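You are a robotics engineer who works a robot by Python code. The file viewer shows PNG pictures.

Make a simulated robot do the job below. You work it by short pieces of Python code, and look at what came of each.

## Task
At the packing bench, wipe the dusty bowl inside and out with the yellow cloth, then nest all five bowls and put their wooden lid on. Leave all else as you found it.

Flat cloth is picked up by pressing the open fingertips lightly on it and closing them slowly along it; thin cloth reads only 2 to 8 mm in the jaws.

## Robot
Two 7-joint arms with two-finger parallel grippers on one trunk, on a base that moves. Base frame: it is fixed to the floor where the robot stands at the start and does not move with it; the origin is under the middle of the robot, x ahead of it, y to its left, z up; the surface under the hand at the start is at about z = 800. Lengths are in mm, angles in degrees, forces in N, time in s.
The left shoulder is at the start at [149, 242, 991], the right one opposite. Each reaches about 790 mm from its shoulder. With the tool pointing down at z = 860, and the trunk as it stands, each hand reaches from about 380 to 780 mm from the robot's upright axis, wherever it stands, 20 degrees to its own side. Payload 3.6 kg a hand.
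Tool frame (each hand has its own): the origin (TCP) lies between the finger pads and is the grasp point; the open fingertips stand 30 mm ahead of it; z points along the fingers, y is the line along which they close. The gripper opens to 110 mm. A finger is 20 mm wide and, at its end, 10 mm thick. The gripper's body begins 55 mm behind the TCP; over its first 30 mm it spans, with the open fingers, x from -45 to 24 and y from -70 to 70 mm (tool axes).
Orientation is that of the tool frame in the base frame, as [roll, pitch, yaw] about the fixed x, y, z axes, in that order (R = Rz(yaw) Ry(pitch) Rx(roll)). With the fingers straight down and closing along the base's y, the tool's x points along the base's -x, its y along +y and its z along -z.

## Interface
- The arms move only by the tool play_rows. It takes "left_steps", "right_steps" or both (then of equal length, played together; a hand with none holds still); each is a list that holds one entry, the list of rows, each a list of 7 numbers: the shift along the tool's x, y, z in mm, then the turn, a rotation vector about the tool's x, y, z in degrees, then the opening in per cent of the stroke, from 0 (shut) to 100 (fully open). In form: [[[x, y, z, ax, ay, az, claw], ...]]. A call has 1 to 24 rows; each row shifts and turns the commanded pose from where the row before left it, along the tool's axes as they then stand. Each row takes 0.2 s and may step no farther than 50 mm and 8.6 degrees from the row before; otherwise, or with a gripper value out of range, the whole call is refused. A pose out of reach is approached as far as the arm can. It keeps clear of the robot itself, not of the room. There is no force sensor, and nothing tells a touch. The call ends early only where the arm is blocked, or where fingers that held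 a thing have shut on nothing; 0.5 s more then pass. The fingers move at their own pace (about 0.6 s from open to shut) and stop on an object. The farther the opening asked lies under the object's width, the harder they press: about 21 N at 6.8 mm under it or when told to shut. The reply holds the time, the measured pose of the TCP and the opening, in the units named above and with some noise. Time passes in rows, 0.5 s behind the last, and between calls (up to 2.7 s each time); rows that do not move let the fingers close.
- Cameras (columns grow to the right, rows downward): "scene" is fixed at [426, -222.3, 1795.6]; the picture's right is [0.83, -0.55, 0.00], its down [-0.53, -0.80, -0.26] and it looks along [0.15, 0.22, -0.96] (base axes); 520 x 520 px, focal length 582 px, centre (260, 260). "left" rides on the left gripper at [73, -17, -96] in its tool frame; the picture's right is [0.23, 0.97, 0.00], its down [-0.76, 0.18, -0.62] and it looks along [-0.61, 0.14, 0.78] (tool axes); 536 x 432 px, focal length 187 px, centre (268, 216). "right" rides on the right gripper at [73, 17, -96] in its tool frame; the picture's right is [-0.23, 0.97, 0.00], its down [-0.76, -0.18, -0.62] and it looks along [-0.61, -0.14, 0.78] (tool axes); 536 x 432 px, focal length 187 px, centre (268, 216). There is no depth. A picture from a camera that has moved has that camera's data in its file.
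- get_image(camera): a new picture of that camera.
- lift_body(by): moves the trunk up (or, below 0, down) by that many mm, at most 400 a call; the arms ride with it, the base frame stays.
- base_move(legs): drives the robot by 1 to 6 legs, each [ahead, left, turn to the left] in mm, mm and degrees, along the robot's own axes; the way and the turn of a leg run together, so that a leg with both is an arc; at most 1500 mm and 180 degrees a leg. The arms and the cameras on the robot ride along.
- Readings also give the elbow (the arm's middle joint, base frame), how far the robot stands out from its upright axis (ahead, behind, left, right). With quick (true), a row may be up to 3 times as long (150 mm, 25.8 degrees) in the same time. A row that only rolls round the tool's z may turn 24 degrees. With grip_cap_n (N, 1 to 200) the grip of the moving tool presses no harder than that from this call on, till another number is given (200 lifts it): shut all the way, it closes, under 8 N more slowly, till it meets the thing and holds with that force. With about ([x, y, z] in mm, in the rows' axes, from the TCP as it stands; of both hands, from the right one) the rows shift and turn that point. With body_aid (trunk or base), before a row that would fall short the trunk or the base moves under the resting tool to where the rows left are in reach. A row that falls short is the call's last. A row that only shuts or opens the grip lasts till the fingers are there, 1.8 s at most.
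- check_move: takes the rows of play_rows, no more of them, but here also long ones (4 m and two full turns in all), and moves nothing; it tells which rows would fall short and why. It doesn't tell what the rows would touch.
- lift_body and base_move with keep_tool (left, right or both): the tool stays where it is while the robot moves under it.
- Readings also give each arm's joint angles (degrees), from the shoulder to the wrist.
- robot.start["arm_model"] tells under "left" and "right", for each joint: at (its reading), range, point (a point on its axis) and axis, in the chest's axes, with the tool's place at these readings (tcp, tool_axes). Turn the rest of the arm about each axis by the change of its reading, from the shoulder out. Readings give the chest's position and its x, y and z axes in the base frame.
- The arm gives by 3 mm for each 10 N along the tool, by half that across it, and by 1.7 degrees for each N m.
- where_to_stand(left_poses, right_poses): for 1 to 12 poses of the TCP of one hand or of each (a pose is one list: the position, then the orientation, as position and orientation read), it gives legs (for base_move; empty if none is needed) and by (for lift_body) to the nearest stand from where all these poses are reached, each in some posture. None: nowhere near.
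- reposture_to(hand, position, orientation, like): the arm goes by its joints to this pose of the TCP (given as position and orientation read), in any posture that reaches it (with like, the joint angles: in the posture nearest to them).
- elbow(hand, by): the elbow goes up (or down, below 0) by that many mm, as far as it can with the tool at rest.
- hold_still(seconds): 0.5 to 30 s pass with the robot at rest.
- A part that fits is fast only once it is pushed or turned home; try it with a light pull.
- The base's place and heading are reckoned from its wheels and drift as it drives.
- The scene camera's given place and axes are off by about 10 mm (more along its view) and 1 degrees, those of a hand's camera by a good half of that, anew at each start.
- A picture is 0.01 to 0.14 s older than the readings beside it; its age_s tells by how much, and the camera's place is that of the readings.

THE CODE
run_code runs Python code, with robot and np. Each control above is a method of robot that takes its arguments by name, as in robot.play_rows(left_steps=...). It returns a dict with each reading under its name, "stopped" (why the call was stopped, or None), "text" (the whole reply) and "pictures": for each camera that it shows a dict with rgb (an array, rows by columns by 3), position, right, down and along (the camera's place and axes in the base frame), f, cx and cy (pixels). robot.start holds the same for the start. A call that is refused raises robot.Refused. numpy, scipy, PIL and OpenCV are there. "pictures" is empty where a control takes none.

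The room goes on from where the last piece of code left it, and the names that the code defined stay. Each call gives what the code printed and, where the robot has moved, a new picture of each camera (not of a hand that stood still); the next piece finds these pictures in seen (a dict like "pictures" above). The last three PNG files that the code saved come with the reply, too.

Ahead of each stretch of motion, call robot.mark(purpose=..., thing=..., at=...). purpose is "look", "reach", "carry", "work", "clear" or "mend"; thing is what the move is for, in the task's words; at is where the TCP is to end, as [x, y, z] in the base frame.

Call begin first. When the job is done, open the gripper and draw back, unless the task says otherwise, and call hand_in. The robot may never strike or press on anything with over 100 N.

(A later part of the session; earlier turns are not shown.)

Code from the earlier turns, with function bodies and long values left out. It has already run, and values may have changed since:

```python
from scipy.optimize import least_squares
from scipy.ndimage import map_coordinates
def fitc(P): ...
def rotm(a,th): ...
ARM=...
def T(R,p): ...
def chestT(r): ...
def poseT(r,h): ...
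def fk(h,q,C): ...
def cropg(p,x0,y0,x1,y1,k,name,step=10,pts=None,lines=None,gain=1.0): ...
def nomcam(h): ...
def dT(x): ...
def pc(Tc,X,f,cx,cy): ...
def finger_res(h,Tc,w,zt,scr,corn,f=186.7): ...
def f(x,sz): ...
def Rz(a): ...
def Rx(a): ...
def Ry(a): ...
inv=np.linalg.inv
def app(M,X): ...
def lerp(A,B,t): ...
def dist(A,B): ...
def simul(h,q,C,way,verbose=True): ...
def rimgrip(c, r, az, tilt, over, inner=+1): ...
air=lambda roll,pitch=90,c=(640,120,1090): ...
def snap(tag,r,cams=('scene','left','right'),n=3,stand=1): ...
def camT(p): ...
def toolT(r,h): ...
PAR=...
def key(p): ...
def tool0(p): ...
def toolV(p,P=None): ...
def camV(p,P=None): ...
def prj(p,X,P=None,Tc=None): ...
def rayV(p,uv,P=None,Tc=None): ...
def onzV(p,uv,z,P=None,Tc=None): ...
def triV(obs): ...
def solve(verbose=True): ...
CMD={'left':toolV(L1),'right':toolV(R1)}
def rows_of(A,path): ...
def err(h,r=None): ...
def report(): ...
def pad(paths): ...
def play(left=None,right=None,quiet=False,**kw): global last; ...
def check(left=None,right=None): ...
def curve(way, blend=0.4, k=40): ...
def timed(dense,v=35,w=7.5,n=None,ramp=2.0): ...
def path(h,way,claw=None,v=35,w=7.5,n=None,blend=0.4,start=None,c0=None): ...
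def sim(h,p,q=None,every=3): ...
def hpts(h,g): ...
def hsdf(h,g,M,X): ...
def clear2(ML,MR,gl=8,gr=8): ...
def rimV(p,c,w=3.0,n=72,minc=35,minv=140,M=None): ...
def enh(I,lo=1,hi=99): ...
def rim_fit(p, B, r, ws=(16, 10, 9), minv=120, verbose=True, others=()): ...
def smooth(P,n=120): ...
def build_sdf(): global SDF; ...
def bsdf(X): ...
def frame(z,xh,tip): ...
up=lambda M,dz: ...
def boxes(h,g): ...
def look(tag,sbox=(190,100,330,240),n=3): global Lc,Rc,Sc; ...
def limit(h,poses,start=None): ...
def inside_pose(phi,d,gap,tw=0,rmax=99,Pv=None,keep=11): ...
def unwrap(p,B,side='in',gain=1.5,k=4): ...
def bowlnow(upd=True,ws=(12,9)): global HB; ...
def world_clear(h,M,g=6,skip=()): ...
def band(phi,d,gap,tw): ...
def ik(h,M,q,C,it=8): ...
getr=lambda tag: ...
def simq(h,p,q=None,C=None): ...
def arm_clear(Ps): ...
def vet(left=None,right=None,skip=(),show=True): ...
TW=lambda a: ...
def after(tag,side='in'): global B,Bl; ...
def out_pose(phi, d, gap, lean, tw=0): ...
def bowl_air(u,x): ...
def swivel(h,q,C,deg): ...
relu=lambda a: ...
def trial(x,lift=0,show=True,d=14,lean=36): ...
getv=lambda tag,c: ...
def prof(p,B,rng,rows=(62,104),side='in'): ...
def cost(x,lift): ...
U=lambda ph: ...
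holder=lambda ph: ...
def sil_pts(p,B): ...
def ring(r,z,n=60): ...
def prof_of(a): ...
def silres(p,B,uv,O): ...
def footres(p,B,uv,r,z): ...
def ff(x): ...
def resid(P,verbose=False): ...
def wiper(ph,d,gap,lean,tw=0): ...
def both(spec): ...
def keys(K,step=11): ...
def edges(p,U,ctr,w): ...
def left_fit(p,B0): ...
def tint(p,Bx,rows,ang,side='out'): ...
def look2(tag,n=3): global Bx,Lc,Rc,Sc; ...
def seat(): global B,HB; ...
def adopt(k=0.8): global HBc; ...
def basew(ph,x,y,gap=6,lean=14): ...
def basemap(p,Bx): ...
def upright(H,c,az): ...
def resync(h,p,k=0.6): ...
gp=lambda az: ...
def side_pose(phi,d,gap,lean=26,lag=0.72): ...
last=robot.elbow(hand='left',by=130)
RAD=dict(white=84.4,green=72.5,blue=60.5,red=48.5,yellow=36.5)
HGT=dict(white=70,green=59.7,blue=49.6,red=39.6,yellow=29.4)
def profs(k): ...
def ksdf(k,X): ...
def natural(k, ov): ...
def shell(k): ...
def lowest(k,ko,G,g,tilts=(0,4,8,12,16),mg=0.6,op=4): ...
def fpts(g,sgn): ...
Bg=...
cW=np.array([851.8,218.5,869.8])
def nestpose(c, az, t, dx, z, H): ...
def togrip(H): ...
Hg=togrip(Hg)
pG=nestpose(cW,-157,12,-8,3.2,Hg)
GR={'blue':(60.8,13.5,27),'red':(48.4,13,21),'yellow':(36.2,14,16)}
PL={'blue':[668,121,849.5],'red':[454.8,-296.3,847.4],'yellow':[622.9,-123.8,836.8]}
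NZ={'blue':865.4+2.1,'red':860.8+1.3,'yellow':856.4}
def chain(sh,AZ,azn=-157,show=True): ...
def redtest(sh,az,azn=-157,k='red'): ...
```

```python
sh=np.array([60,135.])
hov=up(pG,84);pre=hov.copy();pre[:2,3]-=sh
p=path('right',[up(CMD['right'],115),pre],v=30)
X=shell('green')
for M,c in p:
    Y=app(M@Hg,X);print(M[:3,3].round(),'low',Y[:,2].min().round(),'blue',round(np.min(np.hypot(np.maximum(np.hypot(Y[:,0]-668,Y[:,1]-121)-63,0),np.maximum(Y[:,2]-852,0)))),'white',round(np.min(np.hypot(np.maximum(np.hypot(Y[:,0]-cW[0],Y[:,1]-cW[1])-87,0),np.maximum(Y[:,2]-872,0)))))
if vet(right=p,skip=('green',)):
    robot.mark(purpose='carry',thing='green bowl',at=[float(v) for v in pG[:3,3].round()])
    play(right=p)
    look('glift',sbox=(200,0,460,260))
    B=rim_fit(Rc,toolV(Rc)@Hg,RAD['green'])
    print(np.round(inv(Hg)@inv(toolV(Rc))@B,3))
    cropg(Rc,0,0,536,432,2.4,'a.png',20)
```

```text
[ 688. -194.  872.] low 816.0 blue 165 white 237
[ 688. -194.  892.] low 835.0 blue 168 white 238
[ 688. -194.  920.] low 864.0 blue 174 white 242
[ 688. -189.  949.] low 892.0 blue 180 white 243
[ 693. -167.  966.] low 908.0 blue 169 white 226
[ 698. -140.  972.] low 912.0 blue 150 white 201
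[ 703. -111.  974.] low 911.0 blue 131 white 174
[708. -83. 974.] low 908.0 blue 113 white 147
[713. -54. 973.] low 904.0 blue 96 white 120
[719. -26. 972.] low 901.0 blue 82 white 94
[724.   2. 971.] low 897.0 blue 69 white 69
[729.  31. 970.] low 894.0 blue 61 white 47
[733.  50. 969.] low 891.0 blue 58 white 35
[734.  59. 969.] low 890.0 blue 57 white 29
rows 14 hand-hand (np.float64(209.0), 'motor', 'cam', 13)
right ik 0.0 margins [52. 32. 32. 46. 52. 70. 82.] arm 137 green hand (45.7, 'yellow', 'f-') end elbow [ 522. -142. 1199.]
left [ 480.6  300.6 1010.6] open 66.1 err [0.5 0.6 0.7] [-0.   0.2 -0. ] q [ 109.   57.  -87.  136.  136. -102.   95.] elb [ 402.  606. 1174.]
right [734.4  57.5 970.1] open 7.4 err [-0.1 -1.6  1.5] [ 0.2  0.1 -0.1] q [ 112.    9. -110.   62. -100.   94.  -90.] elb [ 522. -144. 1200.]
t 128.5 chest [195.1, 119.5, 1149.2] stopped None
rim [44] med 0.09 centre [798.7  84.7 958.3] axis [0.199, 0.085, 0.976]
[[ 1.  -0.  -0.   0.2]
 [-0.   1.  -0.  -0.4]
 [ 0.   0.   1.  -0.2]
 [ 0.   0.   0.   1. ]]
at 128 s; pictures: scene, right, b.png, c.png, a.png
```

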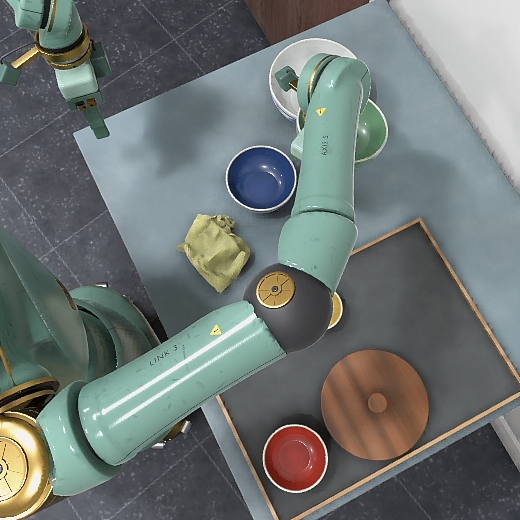

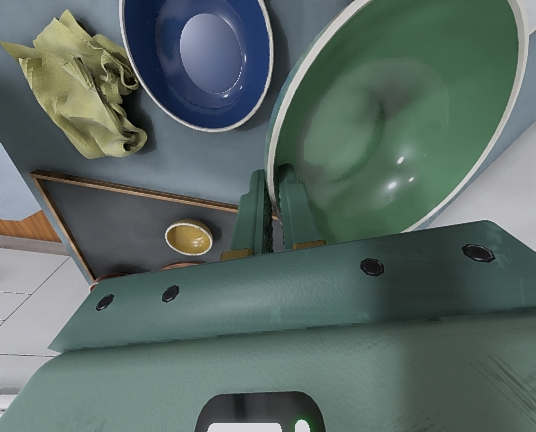

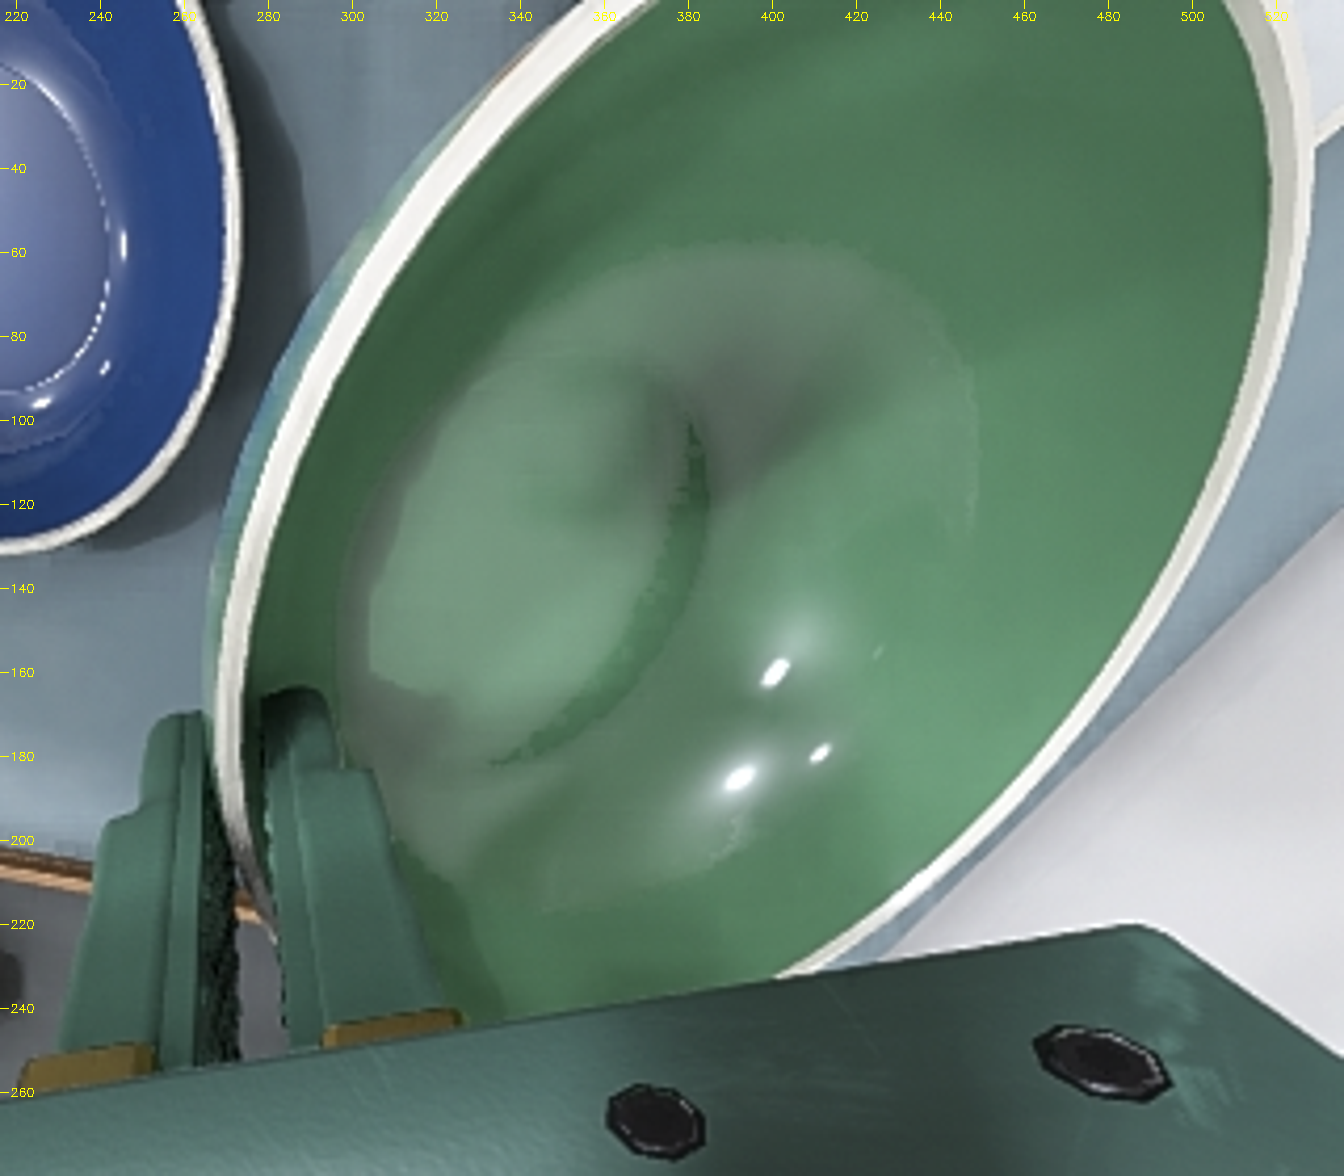

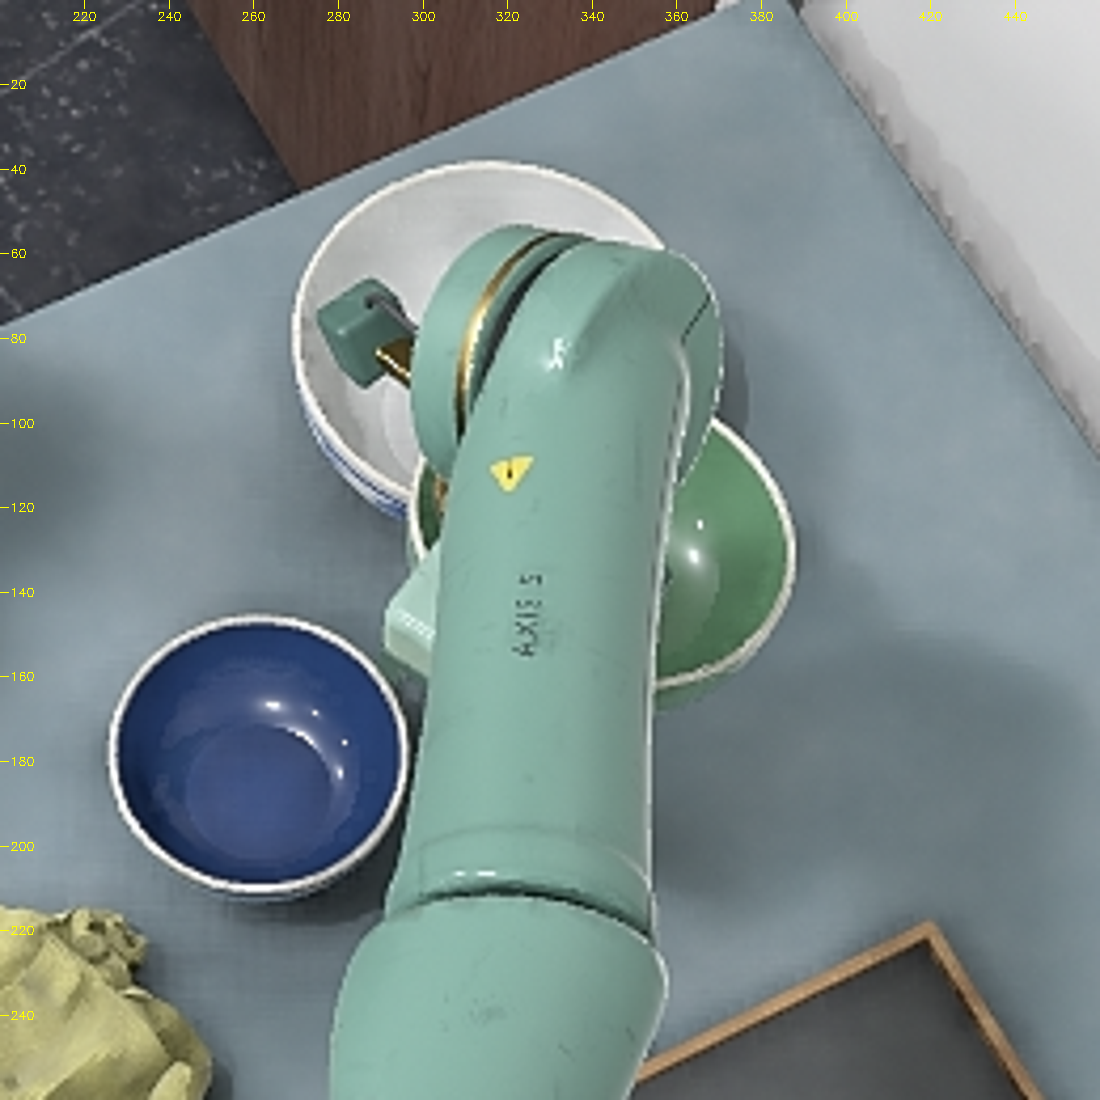

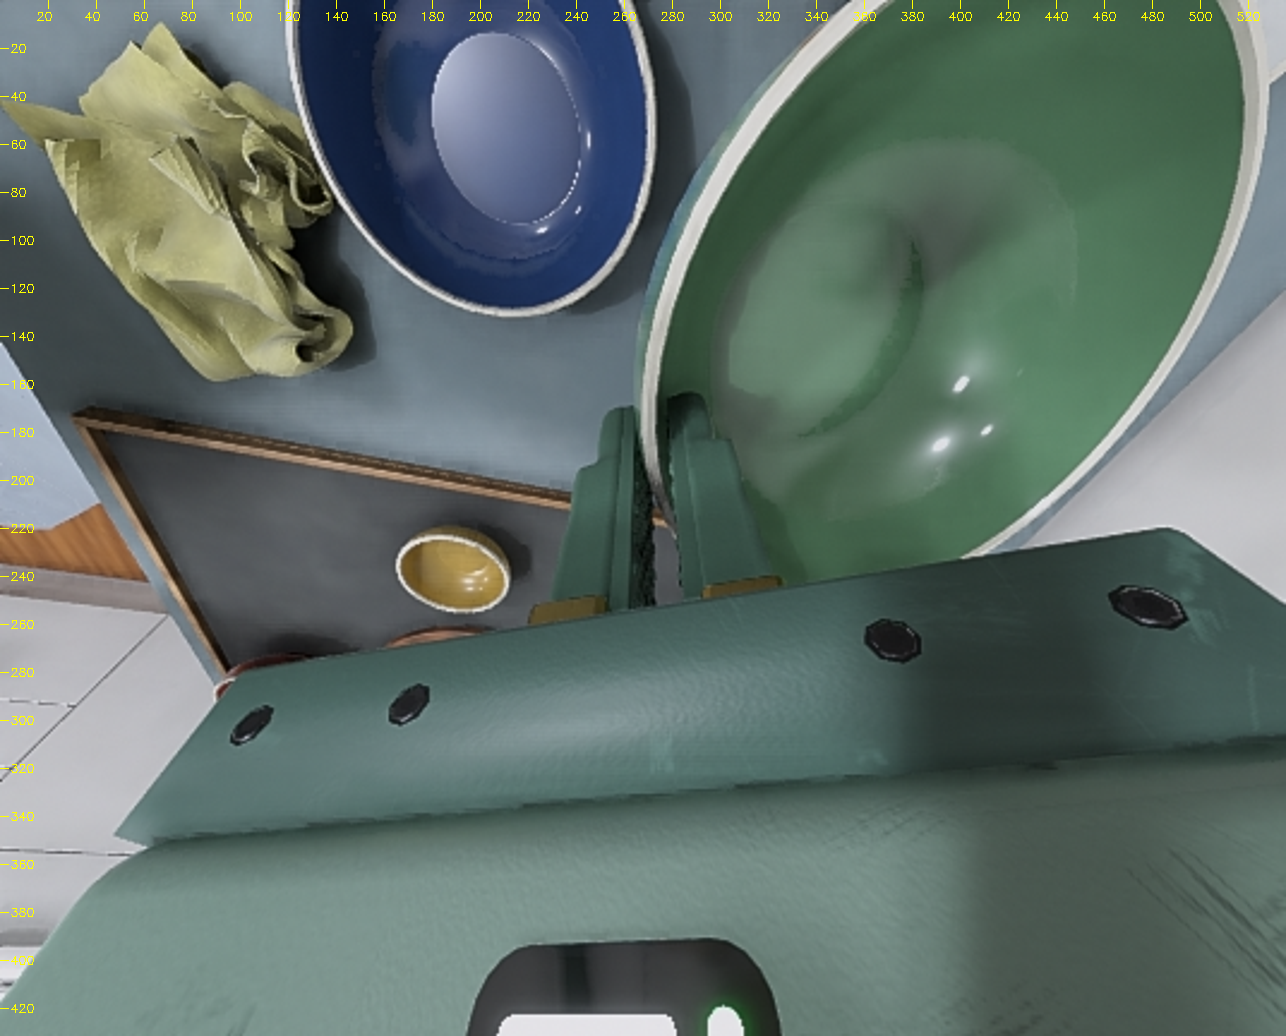

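```python
Hg=togrip(inv(toolV(Rc))@B)
Bb0=rim_fit(Rc,T(np.eye(3),PL['blue']),RAD['blue'],ws=(10,7,6))
C0=chestT(last).copy();b0=np.array(last['robot x, y, heading']);CMD0={h:CMD[h].copy() for h in CMD};Rprev,Lprev=Rc,Lc
robot.mark(purpose='carry',thing='green bowl',at=[float(v) for v in pG[:3,3].round()])
last=robot.base_move(legs=[[60,135,0]])
print(last['text'])
look('ghover',sbox=(200,0,460,260))
cropg(Rc,0,0,536,432,2.4,'b.png',20,pts=prj(Rc,ring(84.4,0)+cW))
cropg(Lc,0,0,536,432,2.4,'a.png',20)
print(b0,tool0(Rc)[:3,3]-tool0(Rprev)[:3,3],tool0(Lc)[:3,3]-tool0(Lprev)[:3,3])
```

```text
rim [60] med 0.06 centre [666.6 119.  849.7] axis [-0.001, 0.002, 1.0]
t: 130.5
left_position: [539.6, 435.6, 1009.3]
left_orientation: [-169.9, -0.1, 165.0]
left_opening: 66.1
left_joint angles: [108.6, 57.3, -87.1, 135.6, 136.2, -102.0, 95.2]
left_elbow: [461.5, 745.3, 1175.4]
right_position: [794.6, 193.7, 969.6]
right_orientation: [178.4, -0.3, 111.4]
right_opening: 7.4
right_joint angles: [112.5, 8.8, -110.1, 61.7, -99.5, 93.9, -90.0]
right_elbow: [580.5, -9.9, 1200.5]
trunk travel left (down, up): [-263.0, 500.0]
robot x, y, heading: [188.5, 254.5, 0.1]
stands out: [666.0, 288.0, 551.0, 339.0]
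chest position: [255.9, 254.4, 1148.8]
chest axes: [[0.983, 0.0042, -0.1837], [-0.0043, 1.0, 0.0001], [0.1837, 0.0006, 0.983]]
[132.2 118.1  -0. ] [ 60.6 136.3  -0.4] [ 59.8 134.7  -1.3]
at 131 s; pictures: scene, right, left, c.png, b.png, a.png
```

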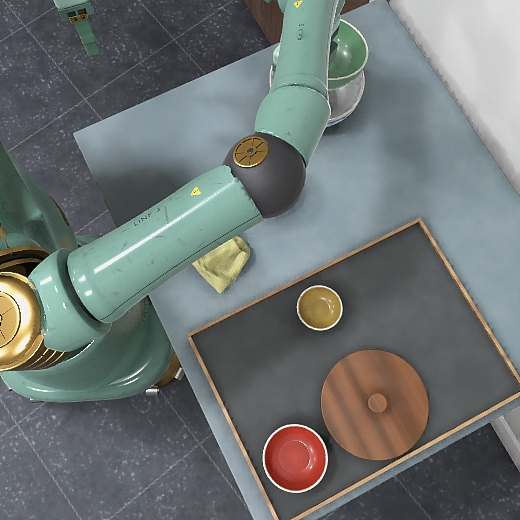

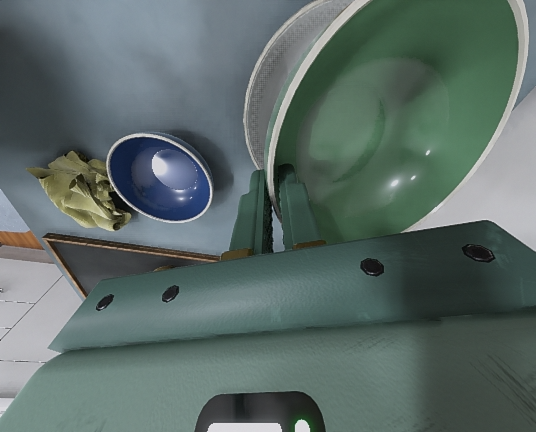

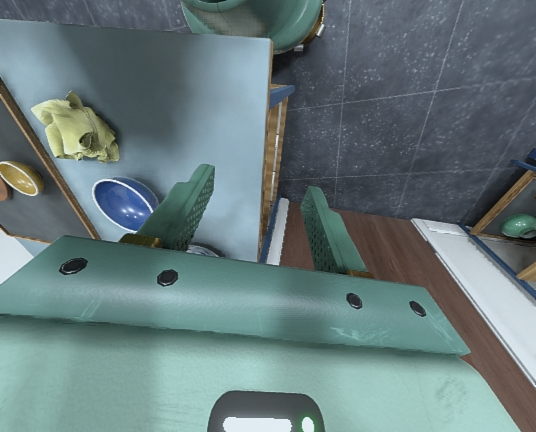

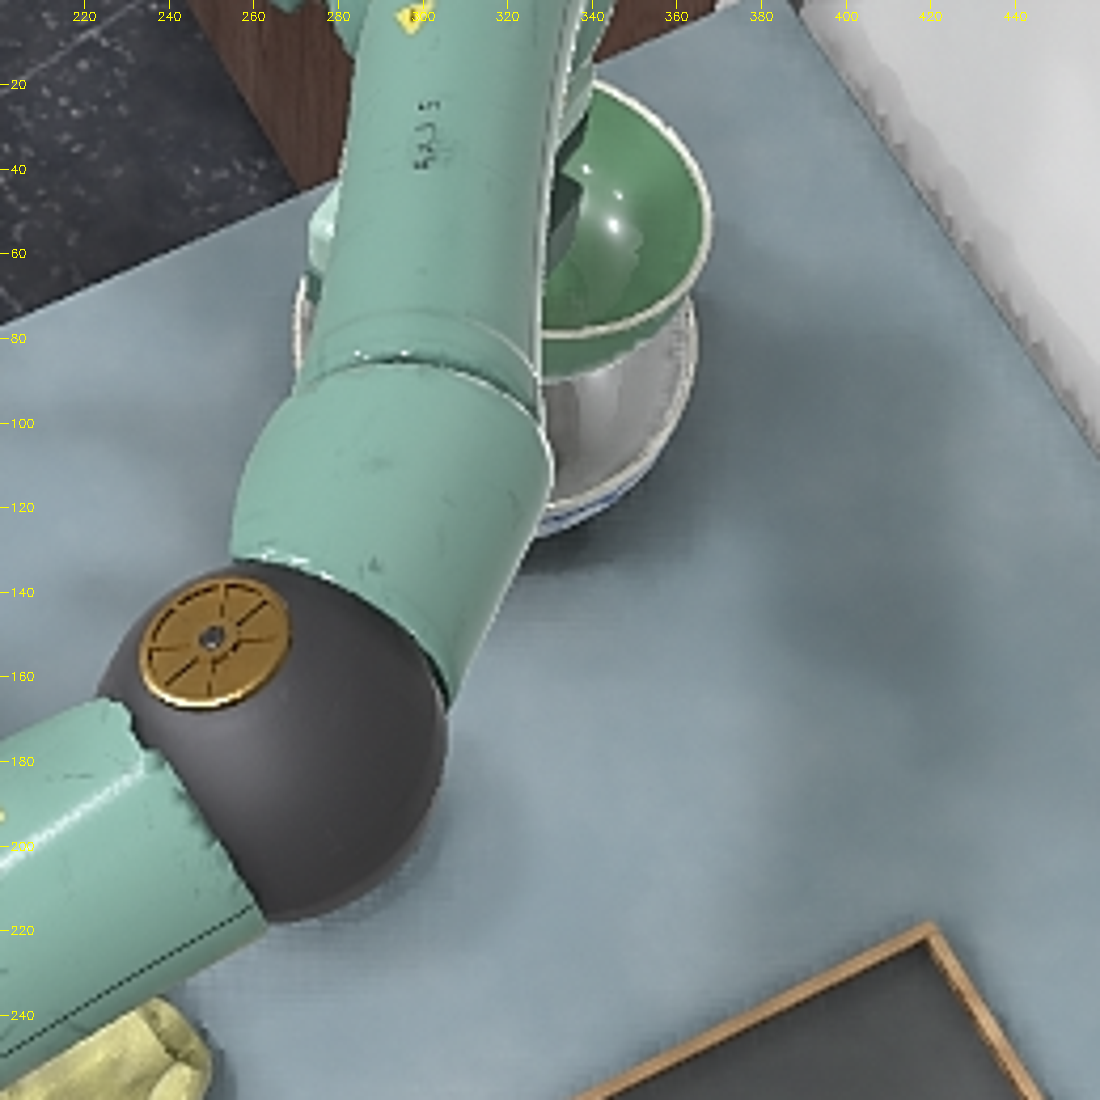

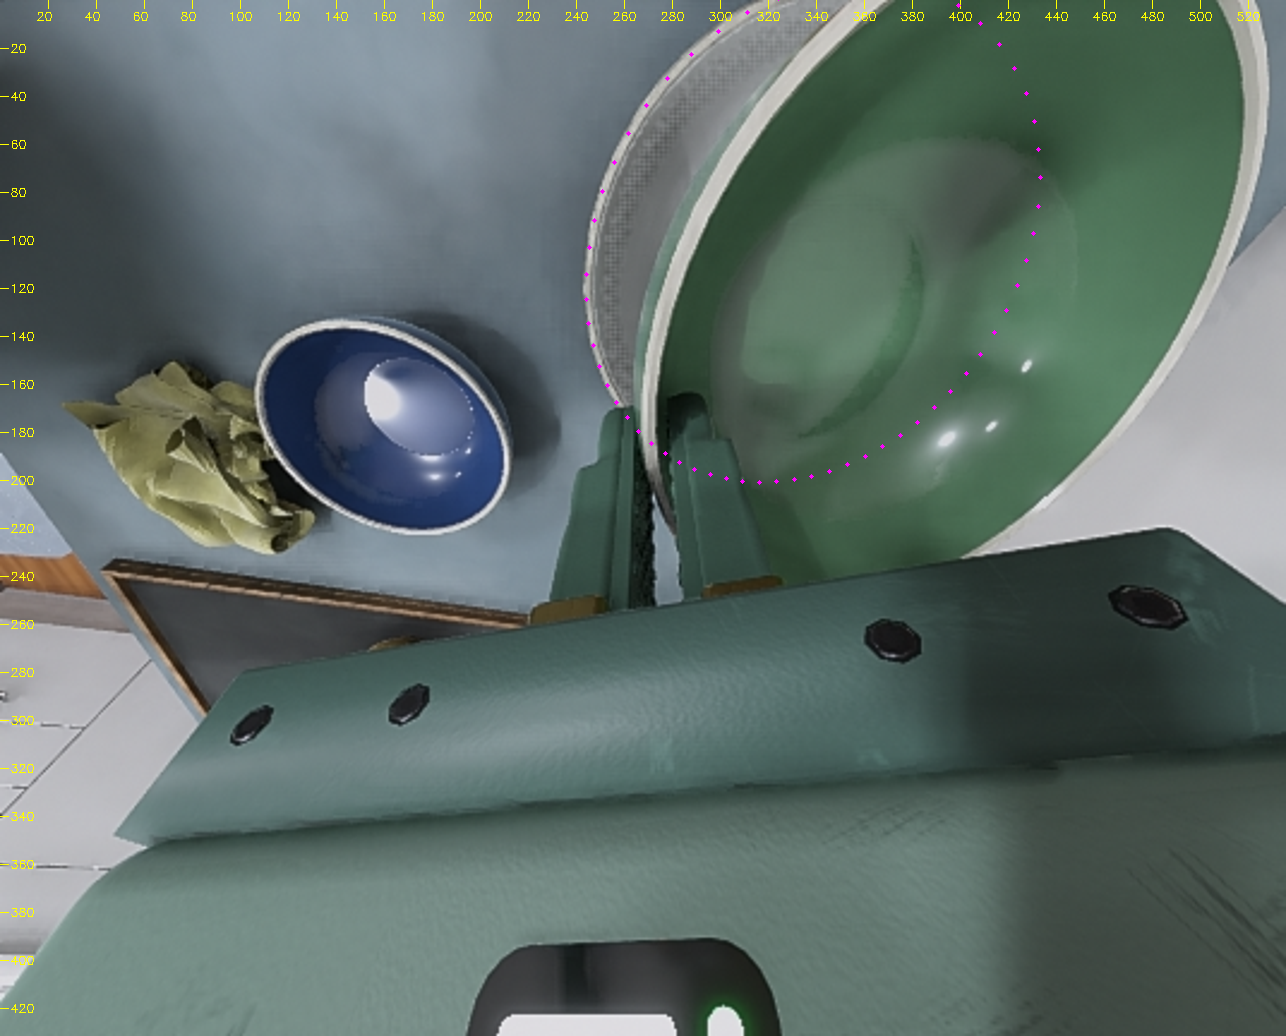

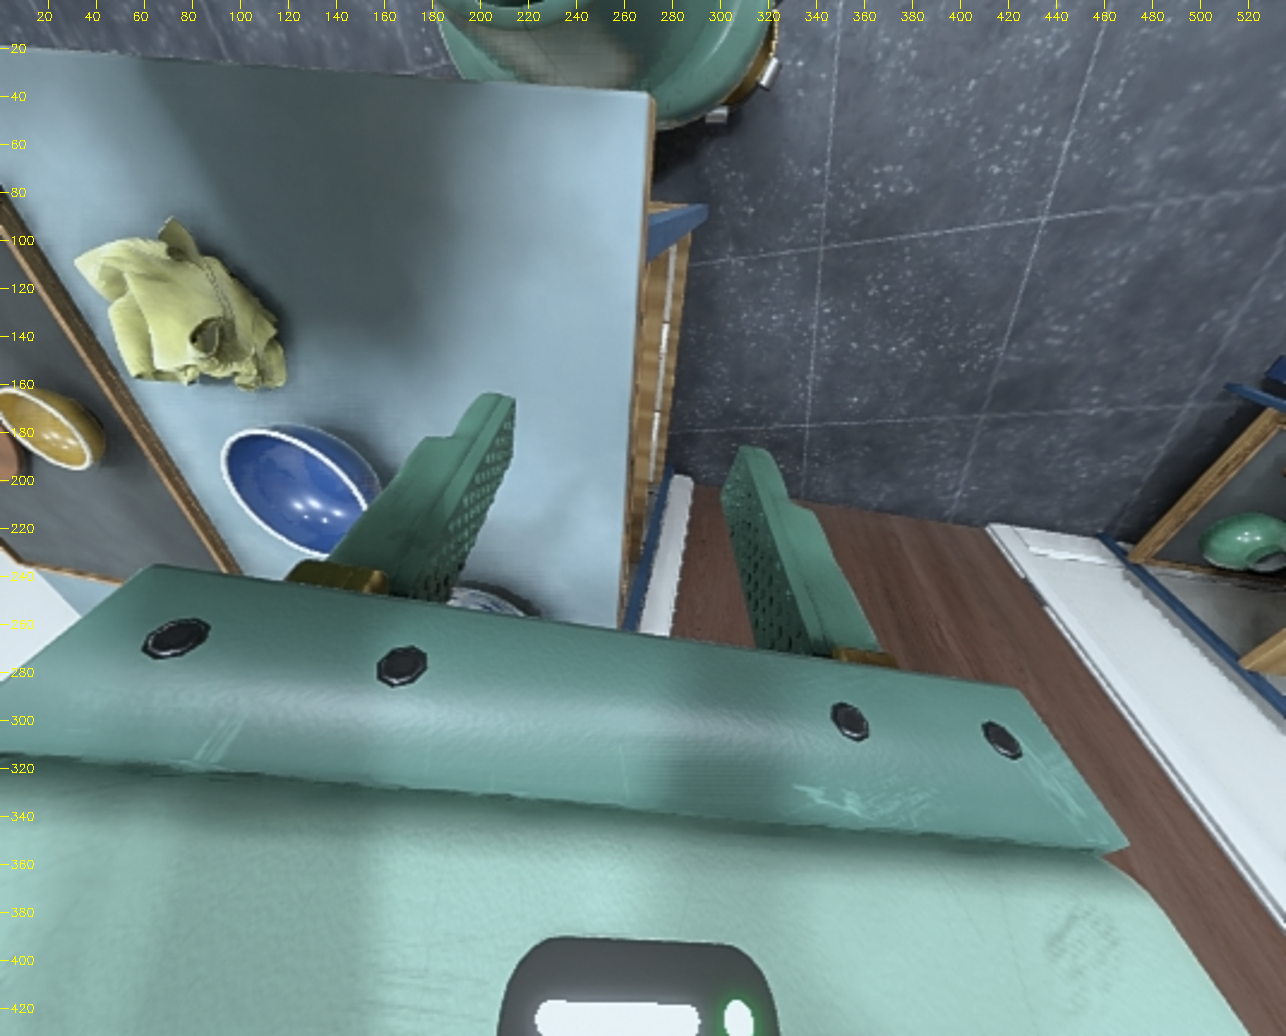

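```python
Bb1=rim_fit(Rc,T(np.eye(3),PL['blue']),RAD['blue'],ws=(10,6,5))
def edge_pts(p,c,r,azs,w=5):
    g=p['rgb'].astype(float)[...,0];Tc=camV(p);out=[]
    for a in np.radians(azs):
        X=lambda a,r=r:np.array(c)+[r*np.cos(a),r*np.sin(a),0]
        u=prj(p,X(a),Tc=Tc);t=prj(p,X(a+.01),Tc=Tc)-u;t/=np.linalg.norm(t);nn=np.array([t[1],-t[0]])
        if nn@(prj(p,X(a,r+1),Tc=Tc)-u)<0: nn=-nn
        s=np.linspace(-1,w+1,61);uv=u+s[:,None]*nn
        if uv.min()<1: continue
        val=map_coordinates(g,[uv[:,1]-0.5,uv[:,0]-0.5],order=3);d=-np.gradient(val);i=d.argmax()
        wt=np.clip(d-0.5*d[i],0,None)*(abs(np.arange(61)-i)<15)
        out.append((uv*wt[:,None]).sum(0)/wt.sum())
    return np.array(out)
def edge_res(p,uv,c,r,rho=2.0):
    a=np.linspace(0,2*np.pi,2000);X=np.array(c)+np.c_[r*np.cos(a),r*np.sin(a),0*a];out=[]
    o=camV(p)[:3,3]
    for u in uv:
        P=onzV(p,u,c[2]);d=(P-o)/np.linalg.norm(P-o);e=np.linalg.norm(np.cross(X-o,d),axis=1).min()
        out.append(e*np.sign(np.hypot(*(P-c)[:2])-r)-rho)
    return np.array(out)
for a in range(100,260,15): print(a,prj(Rc,cW+84.4*np.array([np.cos(np.radians(a)),np.sin(np.radians(a)),0])))
```

```text
rim [90] med 0.06 centre [667.5 121.1 849.2] axis [0.0, 0.005, 1.0]
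100 [355.4  -8.5]
115 [322.2  -0.2]
130 [291.9  19.3]
145 [268.2  46. ]
160 [252.6  75.8]
175 [245.3 105.1]
190 [245.  131.5]
205 [250.3 154. ]
220 [259.8 171.9]
235 [272.5 185.4]
250 [287.3 194.6]
at 131 s; pictures: none, as the robot has not moved
```

```python
uv=edge_pts(Rc,cW,84.4,np.arange(121,212,2.))
print(np.round(edge_res(Rc,uv,cW,84.4),1))
o=least_squares(lambda x:edge_res(Rc,uv,cW+[x[0],x[1],-0.3],84.4),[0.1,0.1],loss='cauchy',f_scale=0.4,diff_step=0.05)
print(o.x,np.abs(o.fun).mean())
cW1=cW+[o.x[0],o.x[1],-0.3]
cropg(Rc,230,0,360,190,6,'a.png',10,pts=uv)
G=inv(Hg)
print('tool in bowl',np.round(G[:3,3],1),np.degrees(np.arcsin(G[0,2])))
for t in (8,10,12,14):
  for dx in (-6,-7,-8,-9):
    zs=np.arange(-4,12,0.2)
    z=[z for z in zs if ksdf('white',app(T(Ry(-t),[dx,0,z]),shell('green'))).min()>0][0]
    M=T(Ry(-t),[dx,0,z]);Y=app(M,shell('green'));d=ksdf('white',Y)
    print(t,dx,'z',round(z,1),'foot gap',round(Y[:,2].min()+64.4,1),'side gap',round(d[Y[:,2]>-50].min(),1),'finger',round(ksdf('white',app(M@G,fpts(7.4,-1))).min(),1),round(ksdf('white',app(M@G,fpts(13,-1))).min(),1))
```

```text
[-0.7 -0.5 -0.9 -1.2 -1.1 -0.9 -0.6 -0.9 -0.9 -0.6 -0.7 -0.7 -0.6 -0.7 -1.  -0.9 -0.8 -0.7 -1.  -0.9 -1.1 -0.9 -1.  -0.9 -0.9 -1.  -1.4 -1.6 -1.6 -1.6 -1.3
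 -0.8 -1.1 -1.6 -1.7 -1.9 -1.8 -1.8 -1.2 -1.5 -1.7 -1.8 -1.7 -1.7 -1.4 -1.4]
[1.4 0.5] 0.24575539869330212
tool in bowl [71.1  0.  -3.7] -14.3228164047514
8 -6 z 0.6 foot gap 0.2 side gap 1.9 finger -0.4 -2.1
8 -7 z 0.6 foot gap 0.2 side gap 1.0 finger 0.6 -1.6
8 -8 z 0.6 foot gap 0.2 side gap 0.2 finger 1.3 -0.7
Traceback (most recent call last):
  File "code78", line 13, in <module>
    z=[z for z in zs if ksdf('white',app(T(Ry(-t),[dx,0,z]),shell('green'))).min()>0][0]
      ~~~~~~~~~~~~~~~~~~~~~~~~~~~~~~~~~~~~~~~~~~~~~~~~~~~~~~~~~~~~~~~~~~~~~~~~~~~~~~~^^^
IndexError: list index out of range
at 131 s; pictures: a.png
```

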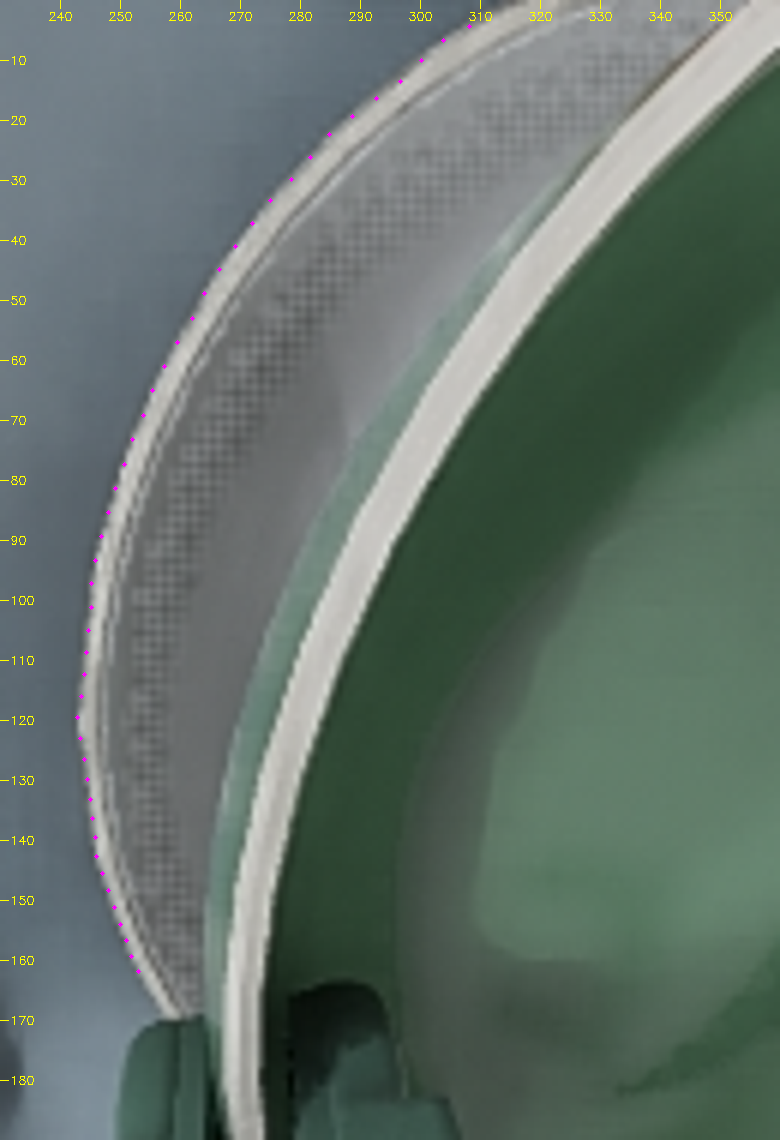

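```python
cW1=np.array([852.9,219.0,869.6])
def seat(k,ko,G,g,t,dx,op=13):
    z=[z for z in np.arange(-6,30,0.2) if ksdf(ko,app(T(Ry(-t),[dx,0,z]),shell(k))).min()>0][0]
    M=T(Ry(-t),[dx,0,z]);Y=app(M,shell(k));d=ksdf(ko,Y)
    print(t,dx,'z',round(z,1),'foot gap',round(Y[:,2].min()+HGT[ko]-5.6,1),'side gap',round(d[Y[:,2]>-0.7*HGT[ko]].min(),1),'finger',round(ksdf(ko,app(M@G,fpts(g,-1))).min(),1),round(ksdf(ko,app(M@G,fpts(op,-1))).min(),1),'foot centre',round(app(M,[0,0,-HGT[k]])[0],1))
    return z
for t in (11,12,13):
    for dx in (-7,-8): seat('green','white',G,7.4,t,dx)
d=np.mean([tool0(Rc)[:3,3]-tool0(Rprev)[:3,3],tool0(Lc)[:3,3]-tool0(Lprev)[:3,3]],0);d[2]=0
for h,q in (('left',Lc),('right',Rc)):
    M=CMD0[h].copy();M[:3,3]+=d;CMD[h]=lerp(M,tool0(q),0.4);print(h,dist(M,tool0(q)))
pG=nestpose(cW1,-157,12,-7.7,2.6,Hg)
p=path('right',[up(pG,22)],v=22)[:-1];p+=[(up(pG,z),0) for z in (18,11,6,2.5,0.7,0)]
for M,c in p:
    F=inv(T(np.eye(3),cW1))@M
    print(M[:3,3].round(1),round(ksdf('white',app(F@Hg,shell('green'))).min(),1),round(ksdf('white',app(F,fpts(7.4,-1))).min(),1))
if vet(right=p,skip=('green','white')):
    robot.mark(purpose='carry',thing='green bowl',at=[float(v) for v in pG[:3,3].round()])
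    play(right=p)
    look('gset',sbox=(240,10,400,170))
    B=rim_fit(Rc,toolV(Rc)@Hg,RAD['green'],ws=(9,8))
    print(np.round(inv(Hg)@inv(toolV(Rc))@B,3).tolist())
    cropg(Rc,0,0,536,432,2.4,'a.png',20,pts=prj(Rc,ring(84.4,0)+cW1))
```

```text
11 -7 z 2.2 foot gap 0.2 side gap 1.5 finger 2.2 -0.3 foot centre 4.4
11 -8 z 2.2 foot gap 0.2 side gap 0.5 finger 3.2 0.4 foot centre 3.4
12 -7 z 2.8 foot gap 0.3 side gap 1.7 finger 2.6 -0.1 foot centre 5.4
12 -8 z 2.8 foot gap 0.3 side gap 0.8 finger 3.6 0.8 foot centre 4.4
13 -7 z 3.2 foot gap 0.2 side gap 1.8 finger 2.9 0.1 foot centre 6.4
13 -8 z 3.2 foot gap 0.2 side gap 0.8 finger 3.9 1.2 foot centre 5.4
left (np.float64(0.7329861810513129), np.float64(0.09359621897814342))
right (np.float64(1.816902816316299), np.float64(0.3927034786522467))
[794.7 194.1 961.9] 34.8 63.0
[794.9 194.2 947.8] 24.5 48.9
[795.1 194.4 926.6] 12.2 28.0
[795.2 194.5 912.4] 6.2 14.6
[795.3 194.5 901.4] 2.6 6.6
[795.3 194.5 894.4] 1.7 5.3
[795.3 194.5 889.4] 1.5 4.3
[795.3 194.5 885.9] 1.3 3.7
[795.3 194.5 884.1] 0.8 3.4
[795.3 194.5 883.4] -0.0 3.2
rows 10 hand-hand (np.float64(208.8), 'motor', 'cam', 2)
right ik 0.0 margins [58. 31. 36. 59. 61. 71. 83.] arm 145 white hand (134.0, 'bench', 'body') end elbow [ 589.   -4. 1149.]
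left [ 539.7  435.7 1009.2] open 66.1 err [-0.4  0.5 -0.3] [-0.1  0.1  0. ] q [ 109.   57.  -87.  136.  136. -102.   95.] elb [ 462.  745. 1175.]
right [795.  193.3 884. ] open 7.4 err [-0.5 -1.   0.7] [ 0.1  0.2 -0.2] q [ 103.    8. -111.   61. -102.   85.  -85.] elb [ 588.   -6. 1152.]
t 133.1 chest [255.9, 254.5, 1148.8] stopped None
rim [46] med 0.18 centre [859.3 220.1 872.4] axis [0.192, 0.084, 0.978]
[[1.0, -0.0, 0.0, -0.106], [0.0, 1.0, -0.004, 0.106], [-0.0, 0.004, 1.0, -0.47], [0.0, 0.0, 0.0, 1.0]]
at 133 s; pictures: scene, right, b.png, c.png, a.png
```

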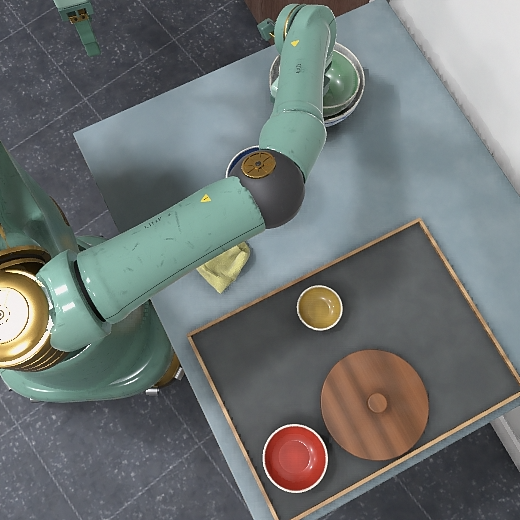

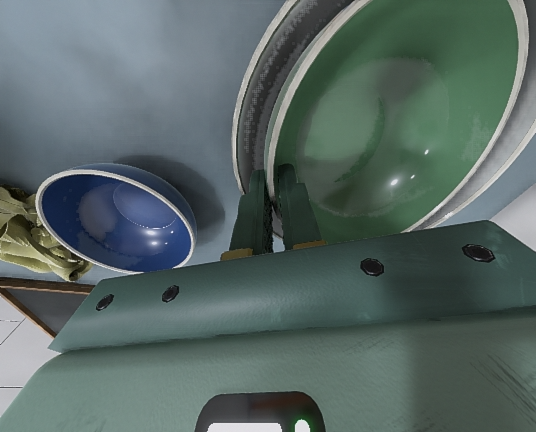

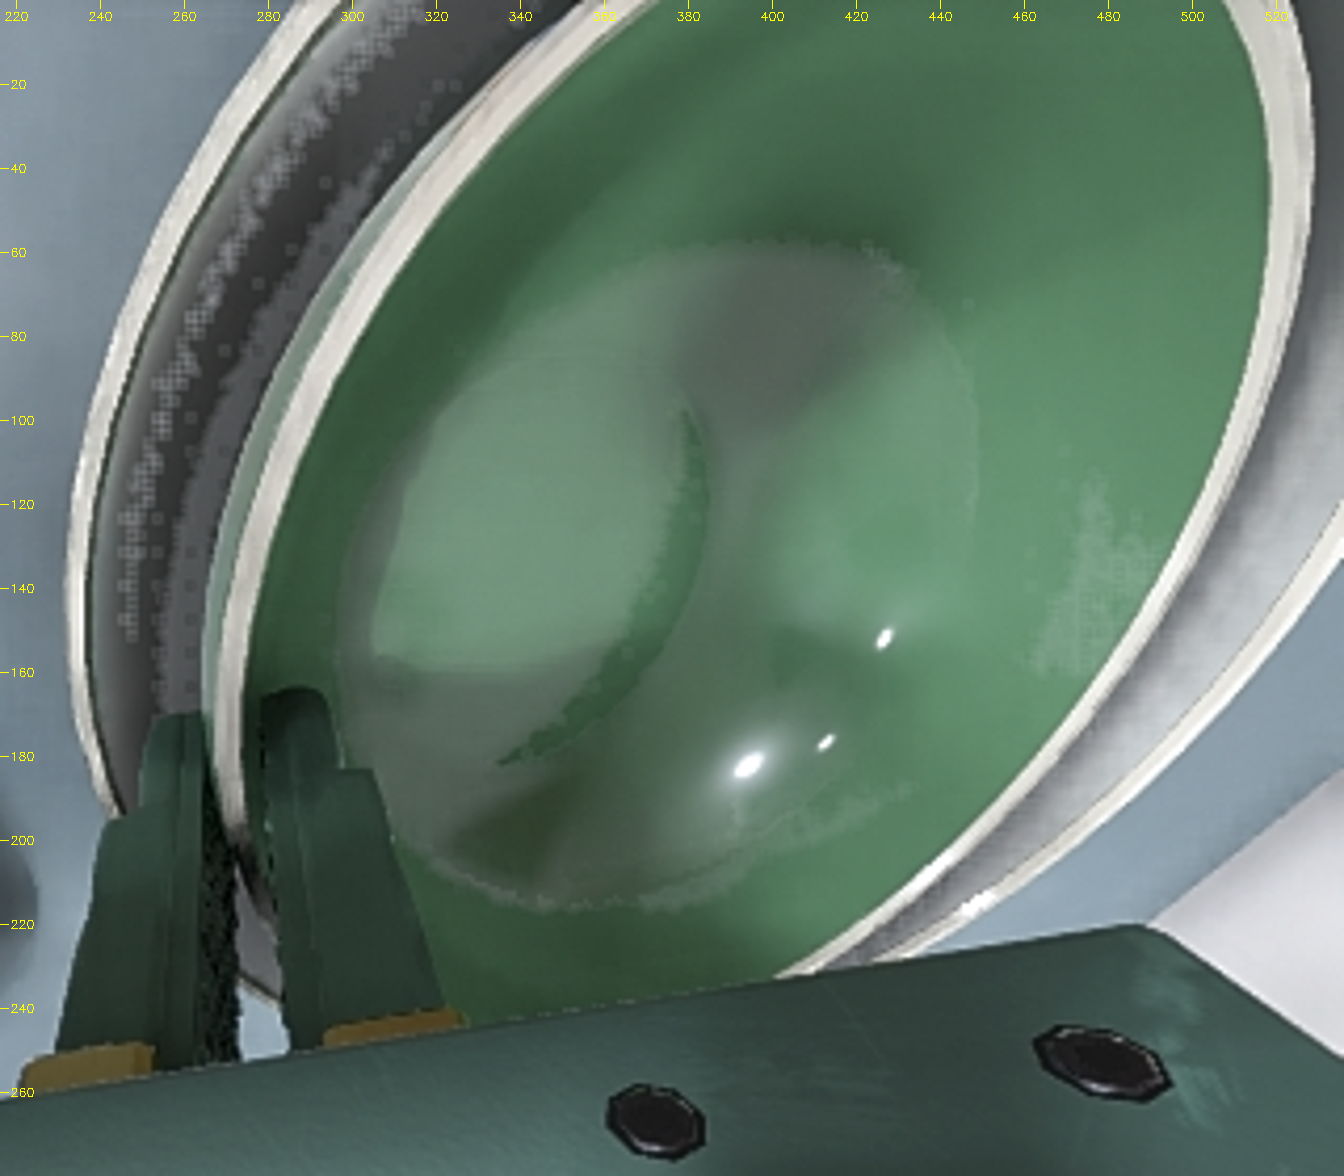

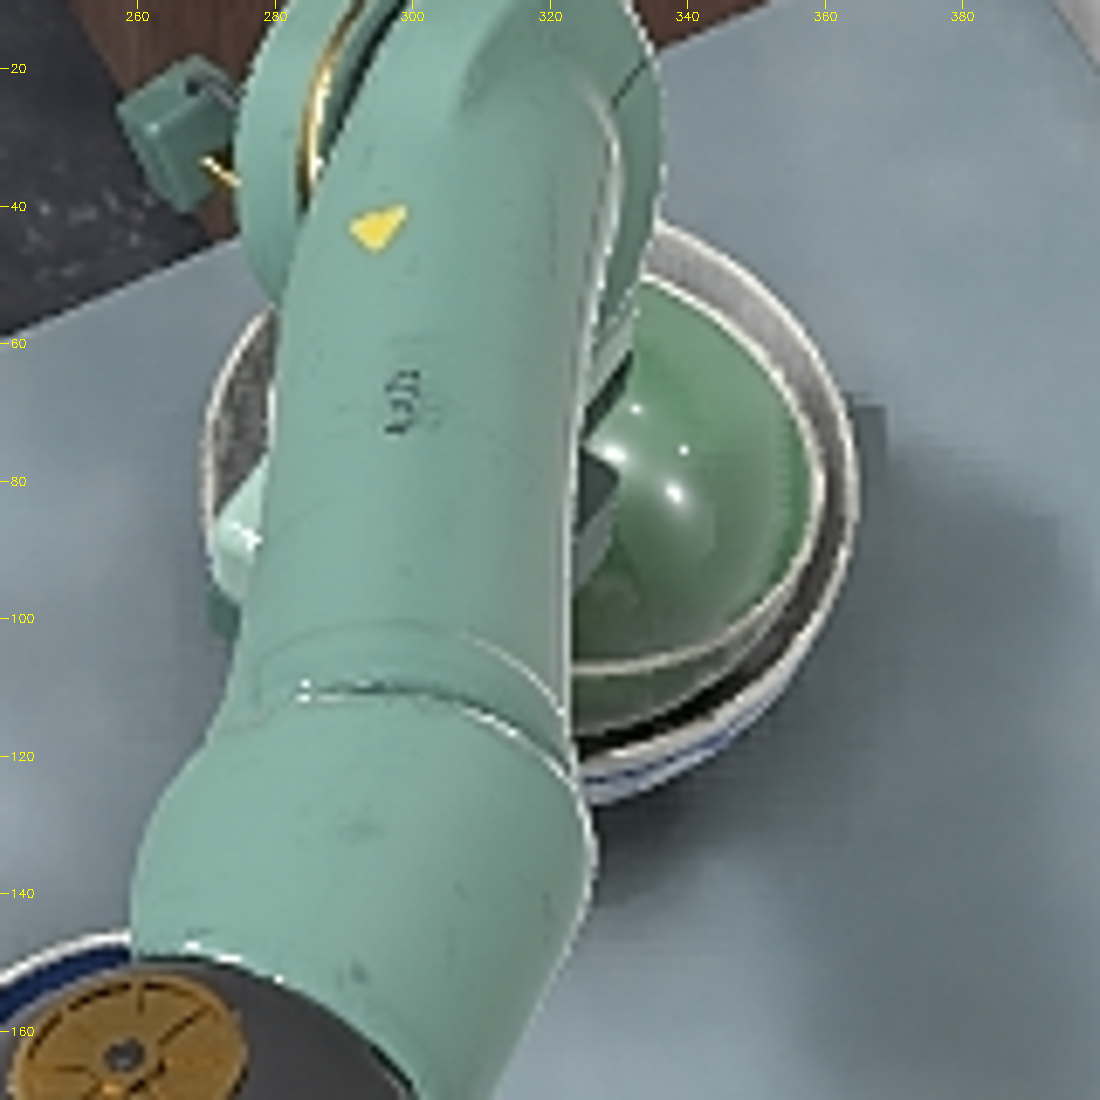

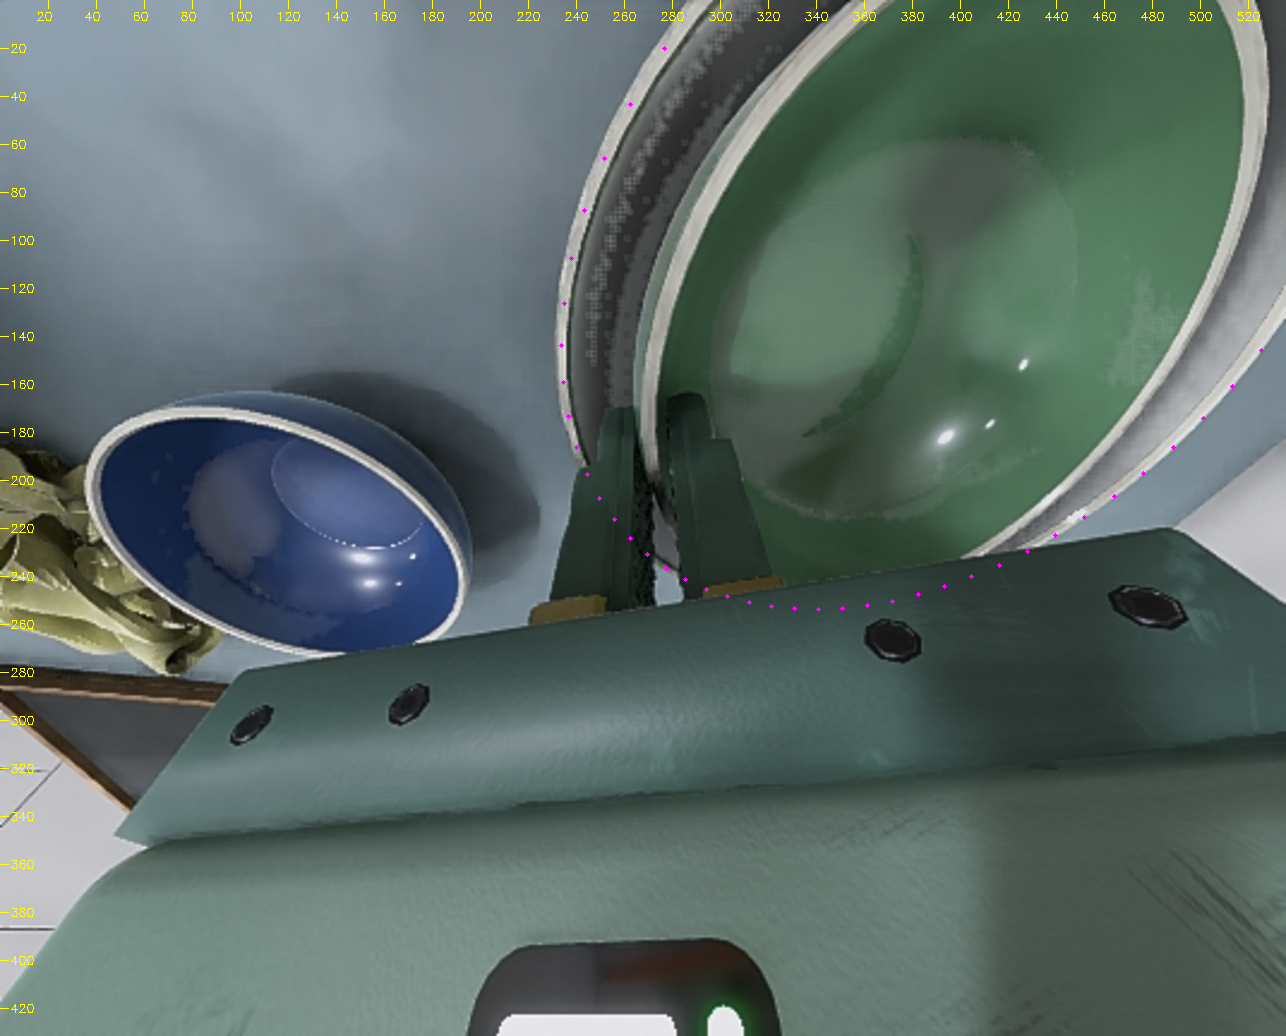

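```python
Bb2=rim_fit(Rc,T(np.eye(3),[667.5,121.1,849.3]),RAD['blue'],ws=(8,6,6))
Bw=rim_fit(Rc,T(np.eye(3),cW1),84.4,ws=(6,6))
Sg=getv('glift','scene');im=Sg['rgb'].astype(int)
m=(im[...,1]-im[...,2]>25)&(im[...,0]-im[...,2]>20);m[:,:165]=0;m[:,262:]=0;m[:205]=0;m[297:]=0
vv,uu=np.nonzero(m);CL=np.array([onzV(Sg,(u+.5,v+.5),818) for u,v in zip(uu,vv)])
cb=np.array([667.5,121.1,849.3])
for az in (-135,-145,-150,-157,-165,-175):
    Gb=rimgrip(cb,60.8,az,13.5,27);F=app(Gb,fpts(22,-1));F=F[F[:,2]<840]
    print(az,np.min(np.linalg.norm(F[:,None,:2]-CL[None,:,:2],axis=2)).round(1),F[:,2].min().round())
print(natural('blue',24))
for t in (11,12,13):
    for dx in (-7,-8): seat('blue','green',rimgrip([0,0,0],60.8,0,13.5,27),7.2,t,dx)
```

```text
rim [81] med 0.11 centre [667.7 120.8 848.8] axis [0.001, 0.006, 1.0]
rim [29] med 0.13 centre [852.8 218.7 869.2] axis [0.008, 0.003, 1.0]
-135 22.0 821.0
-145 8.6 821.0
-150 3.6 821.0
-157 3.2 821.0
-165 3.9 821.0
-175 1.9 821.0
(np.float64(12.947064380715265), np.float64(60.76257216256607), np.float64(6.489036716812282))
11 -7 z 1.2 foot gap 0.1 side gap 1.4 finger 2.0 -0.9 foot centre 2.5
11 -8 z 1.2 foot gap 0.1 side gap 0.5 finger 3.0 -0.0 foot centre 1.5
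12 -7 z 1.6 foot gap 0.0 side gap 1.5 finger 2.3 -0.6 foot centre 3.3
12 -8 z 1.6 foot gap 0.0 side gap 0.5 finger 3.2 0.5 foot centre 2.3
13 -7 z 2.0 foot gap 0.0 side gap 1.6 finger 2.5 -0.4 foot centre 4.2
13 -8 z 2.0 foot gap 0.0 side gap 0.7 finger 3.5 0.8 foot centre 3.2
at 133 s; pictures: none, as the robot has not moved
```

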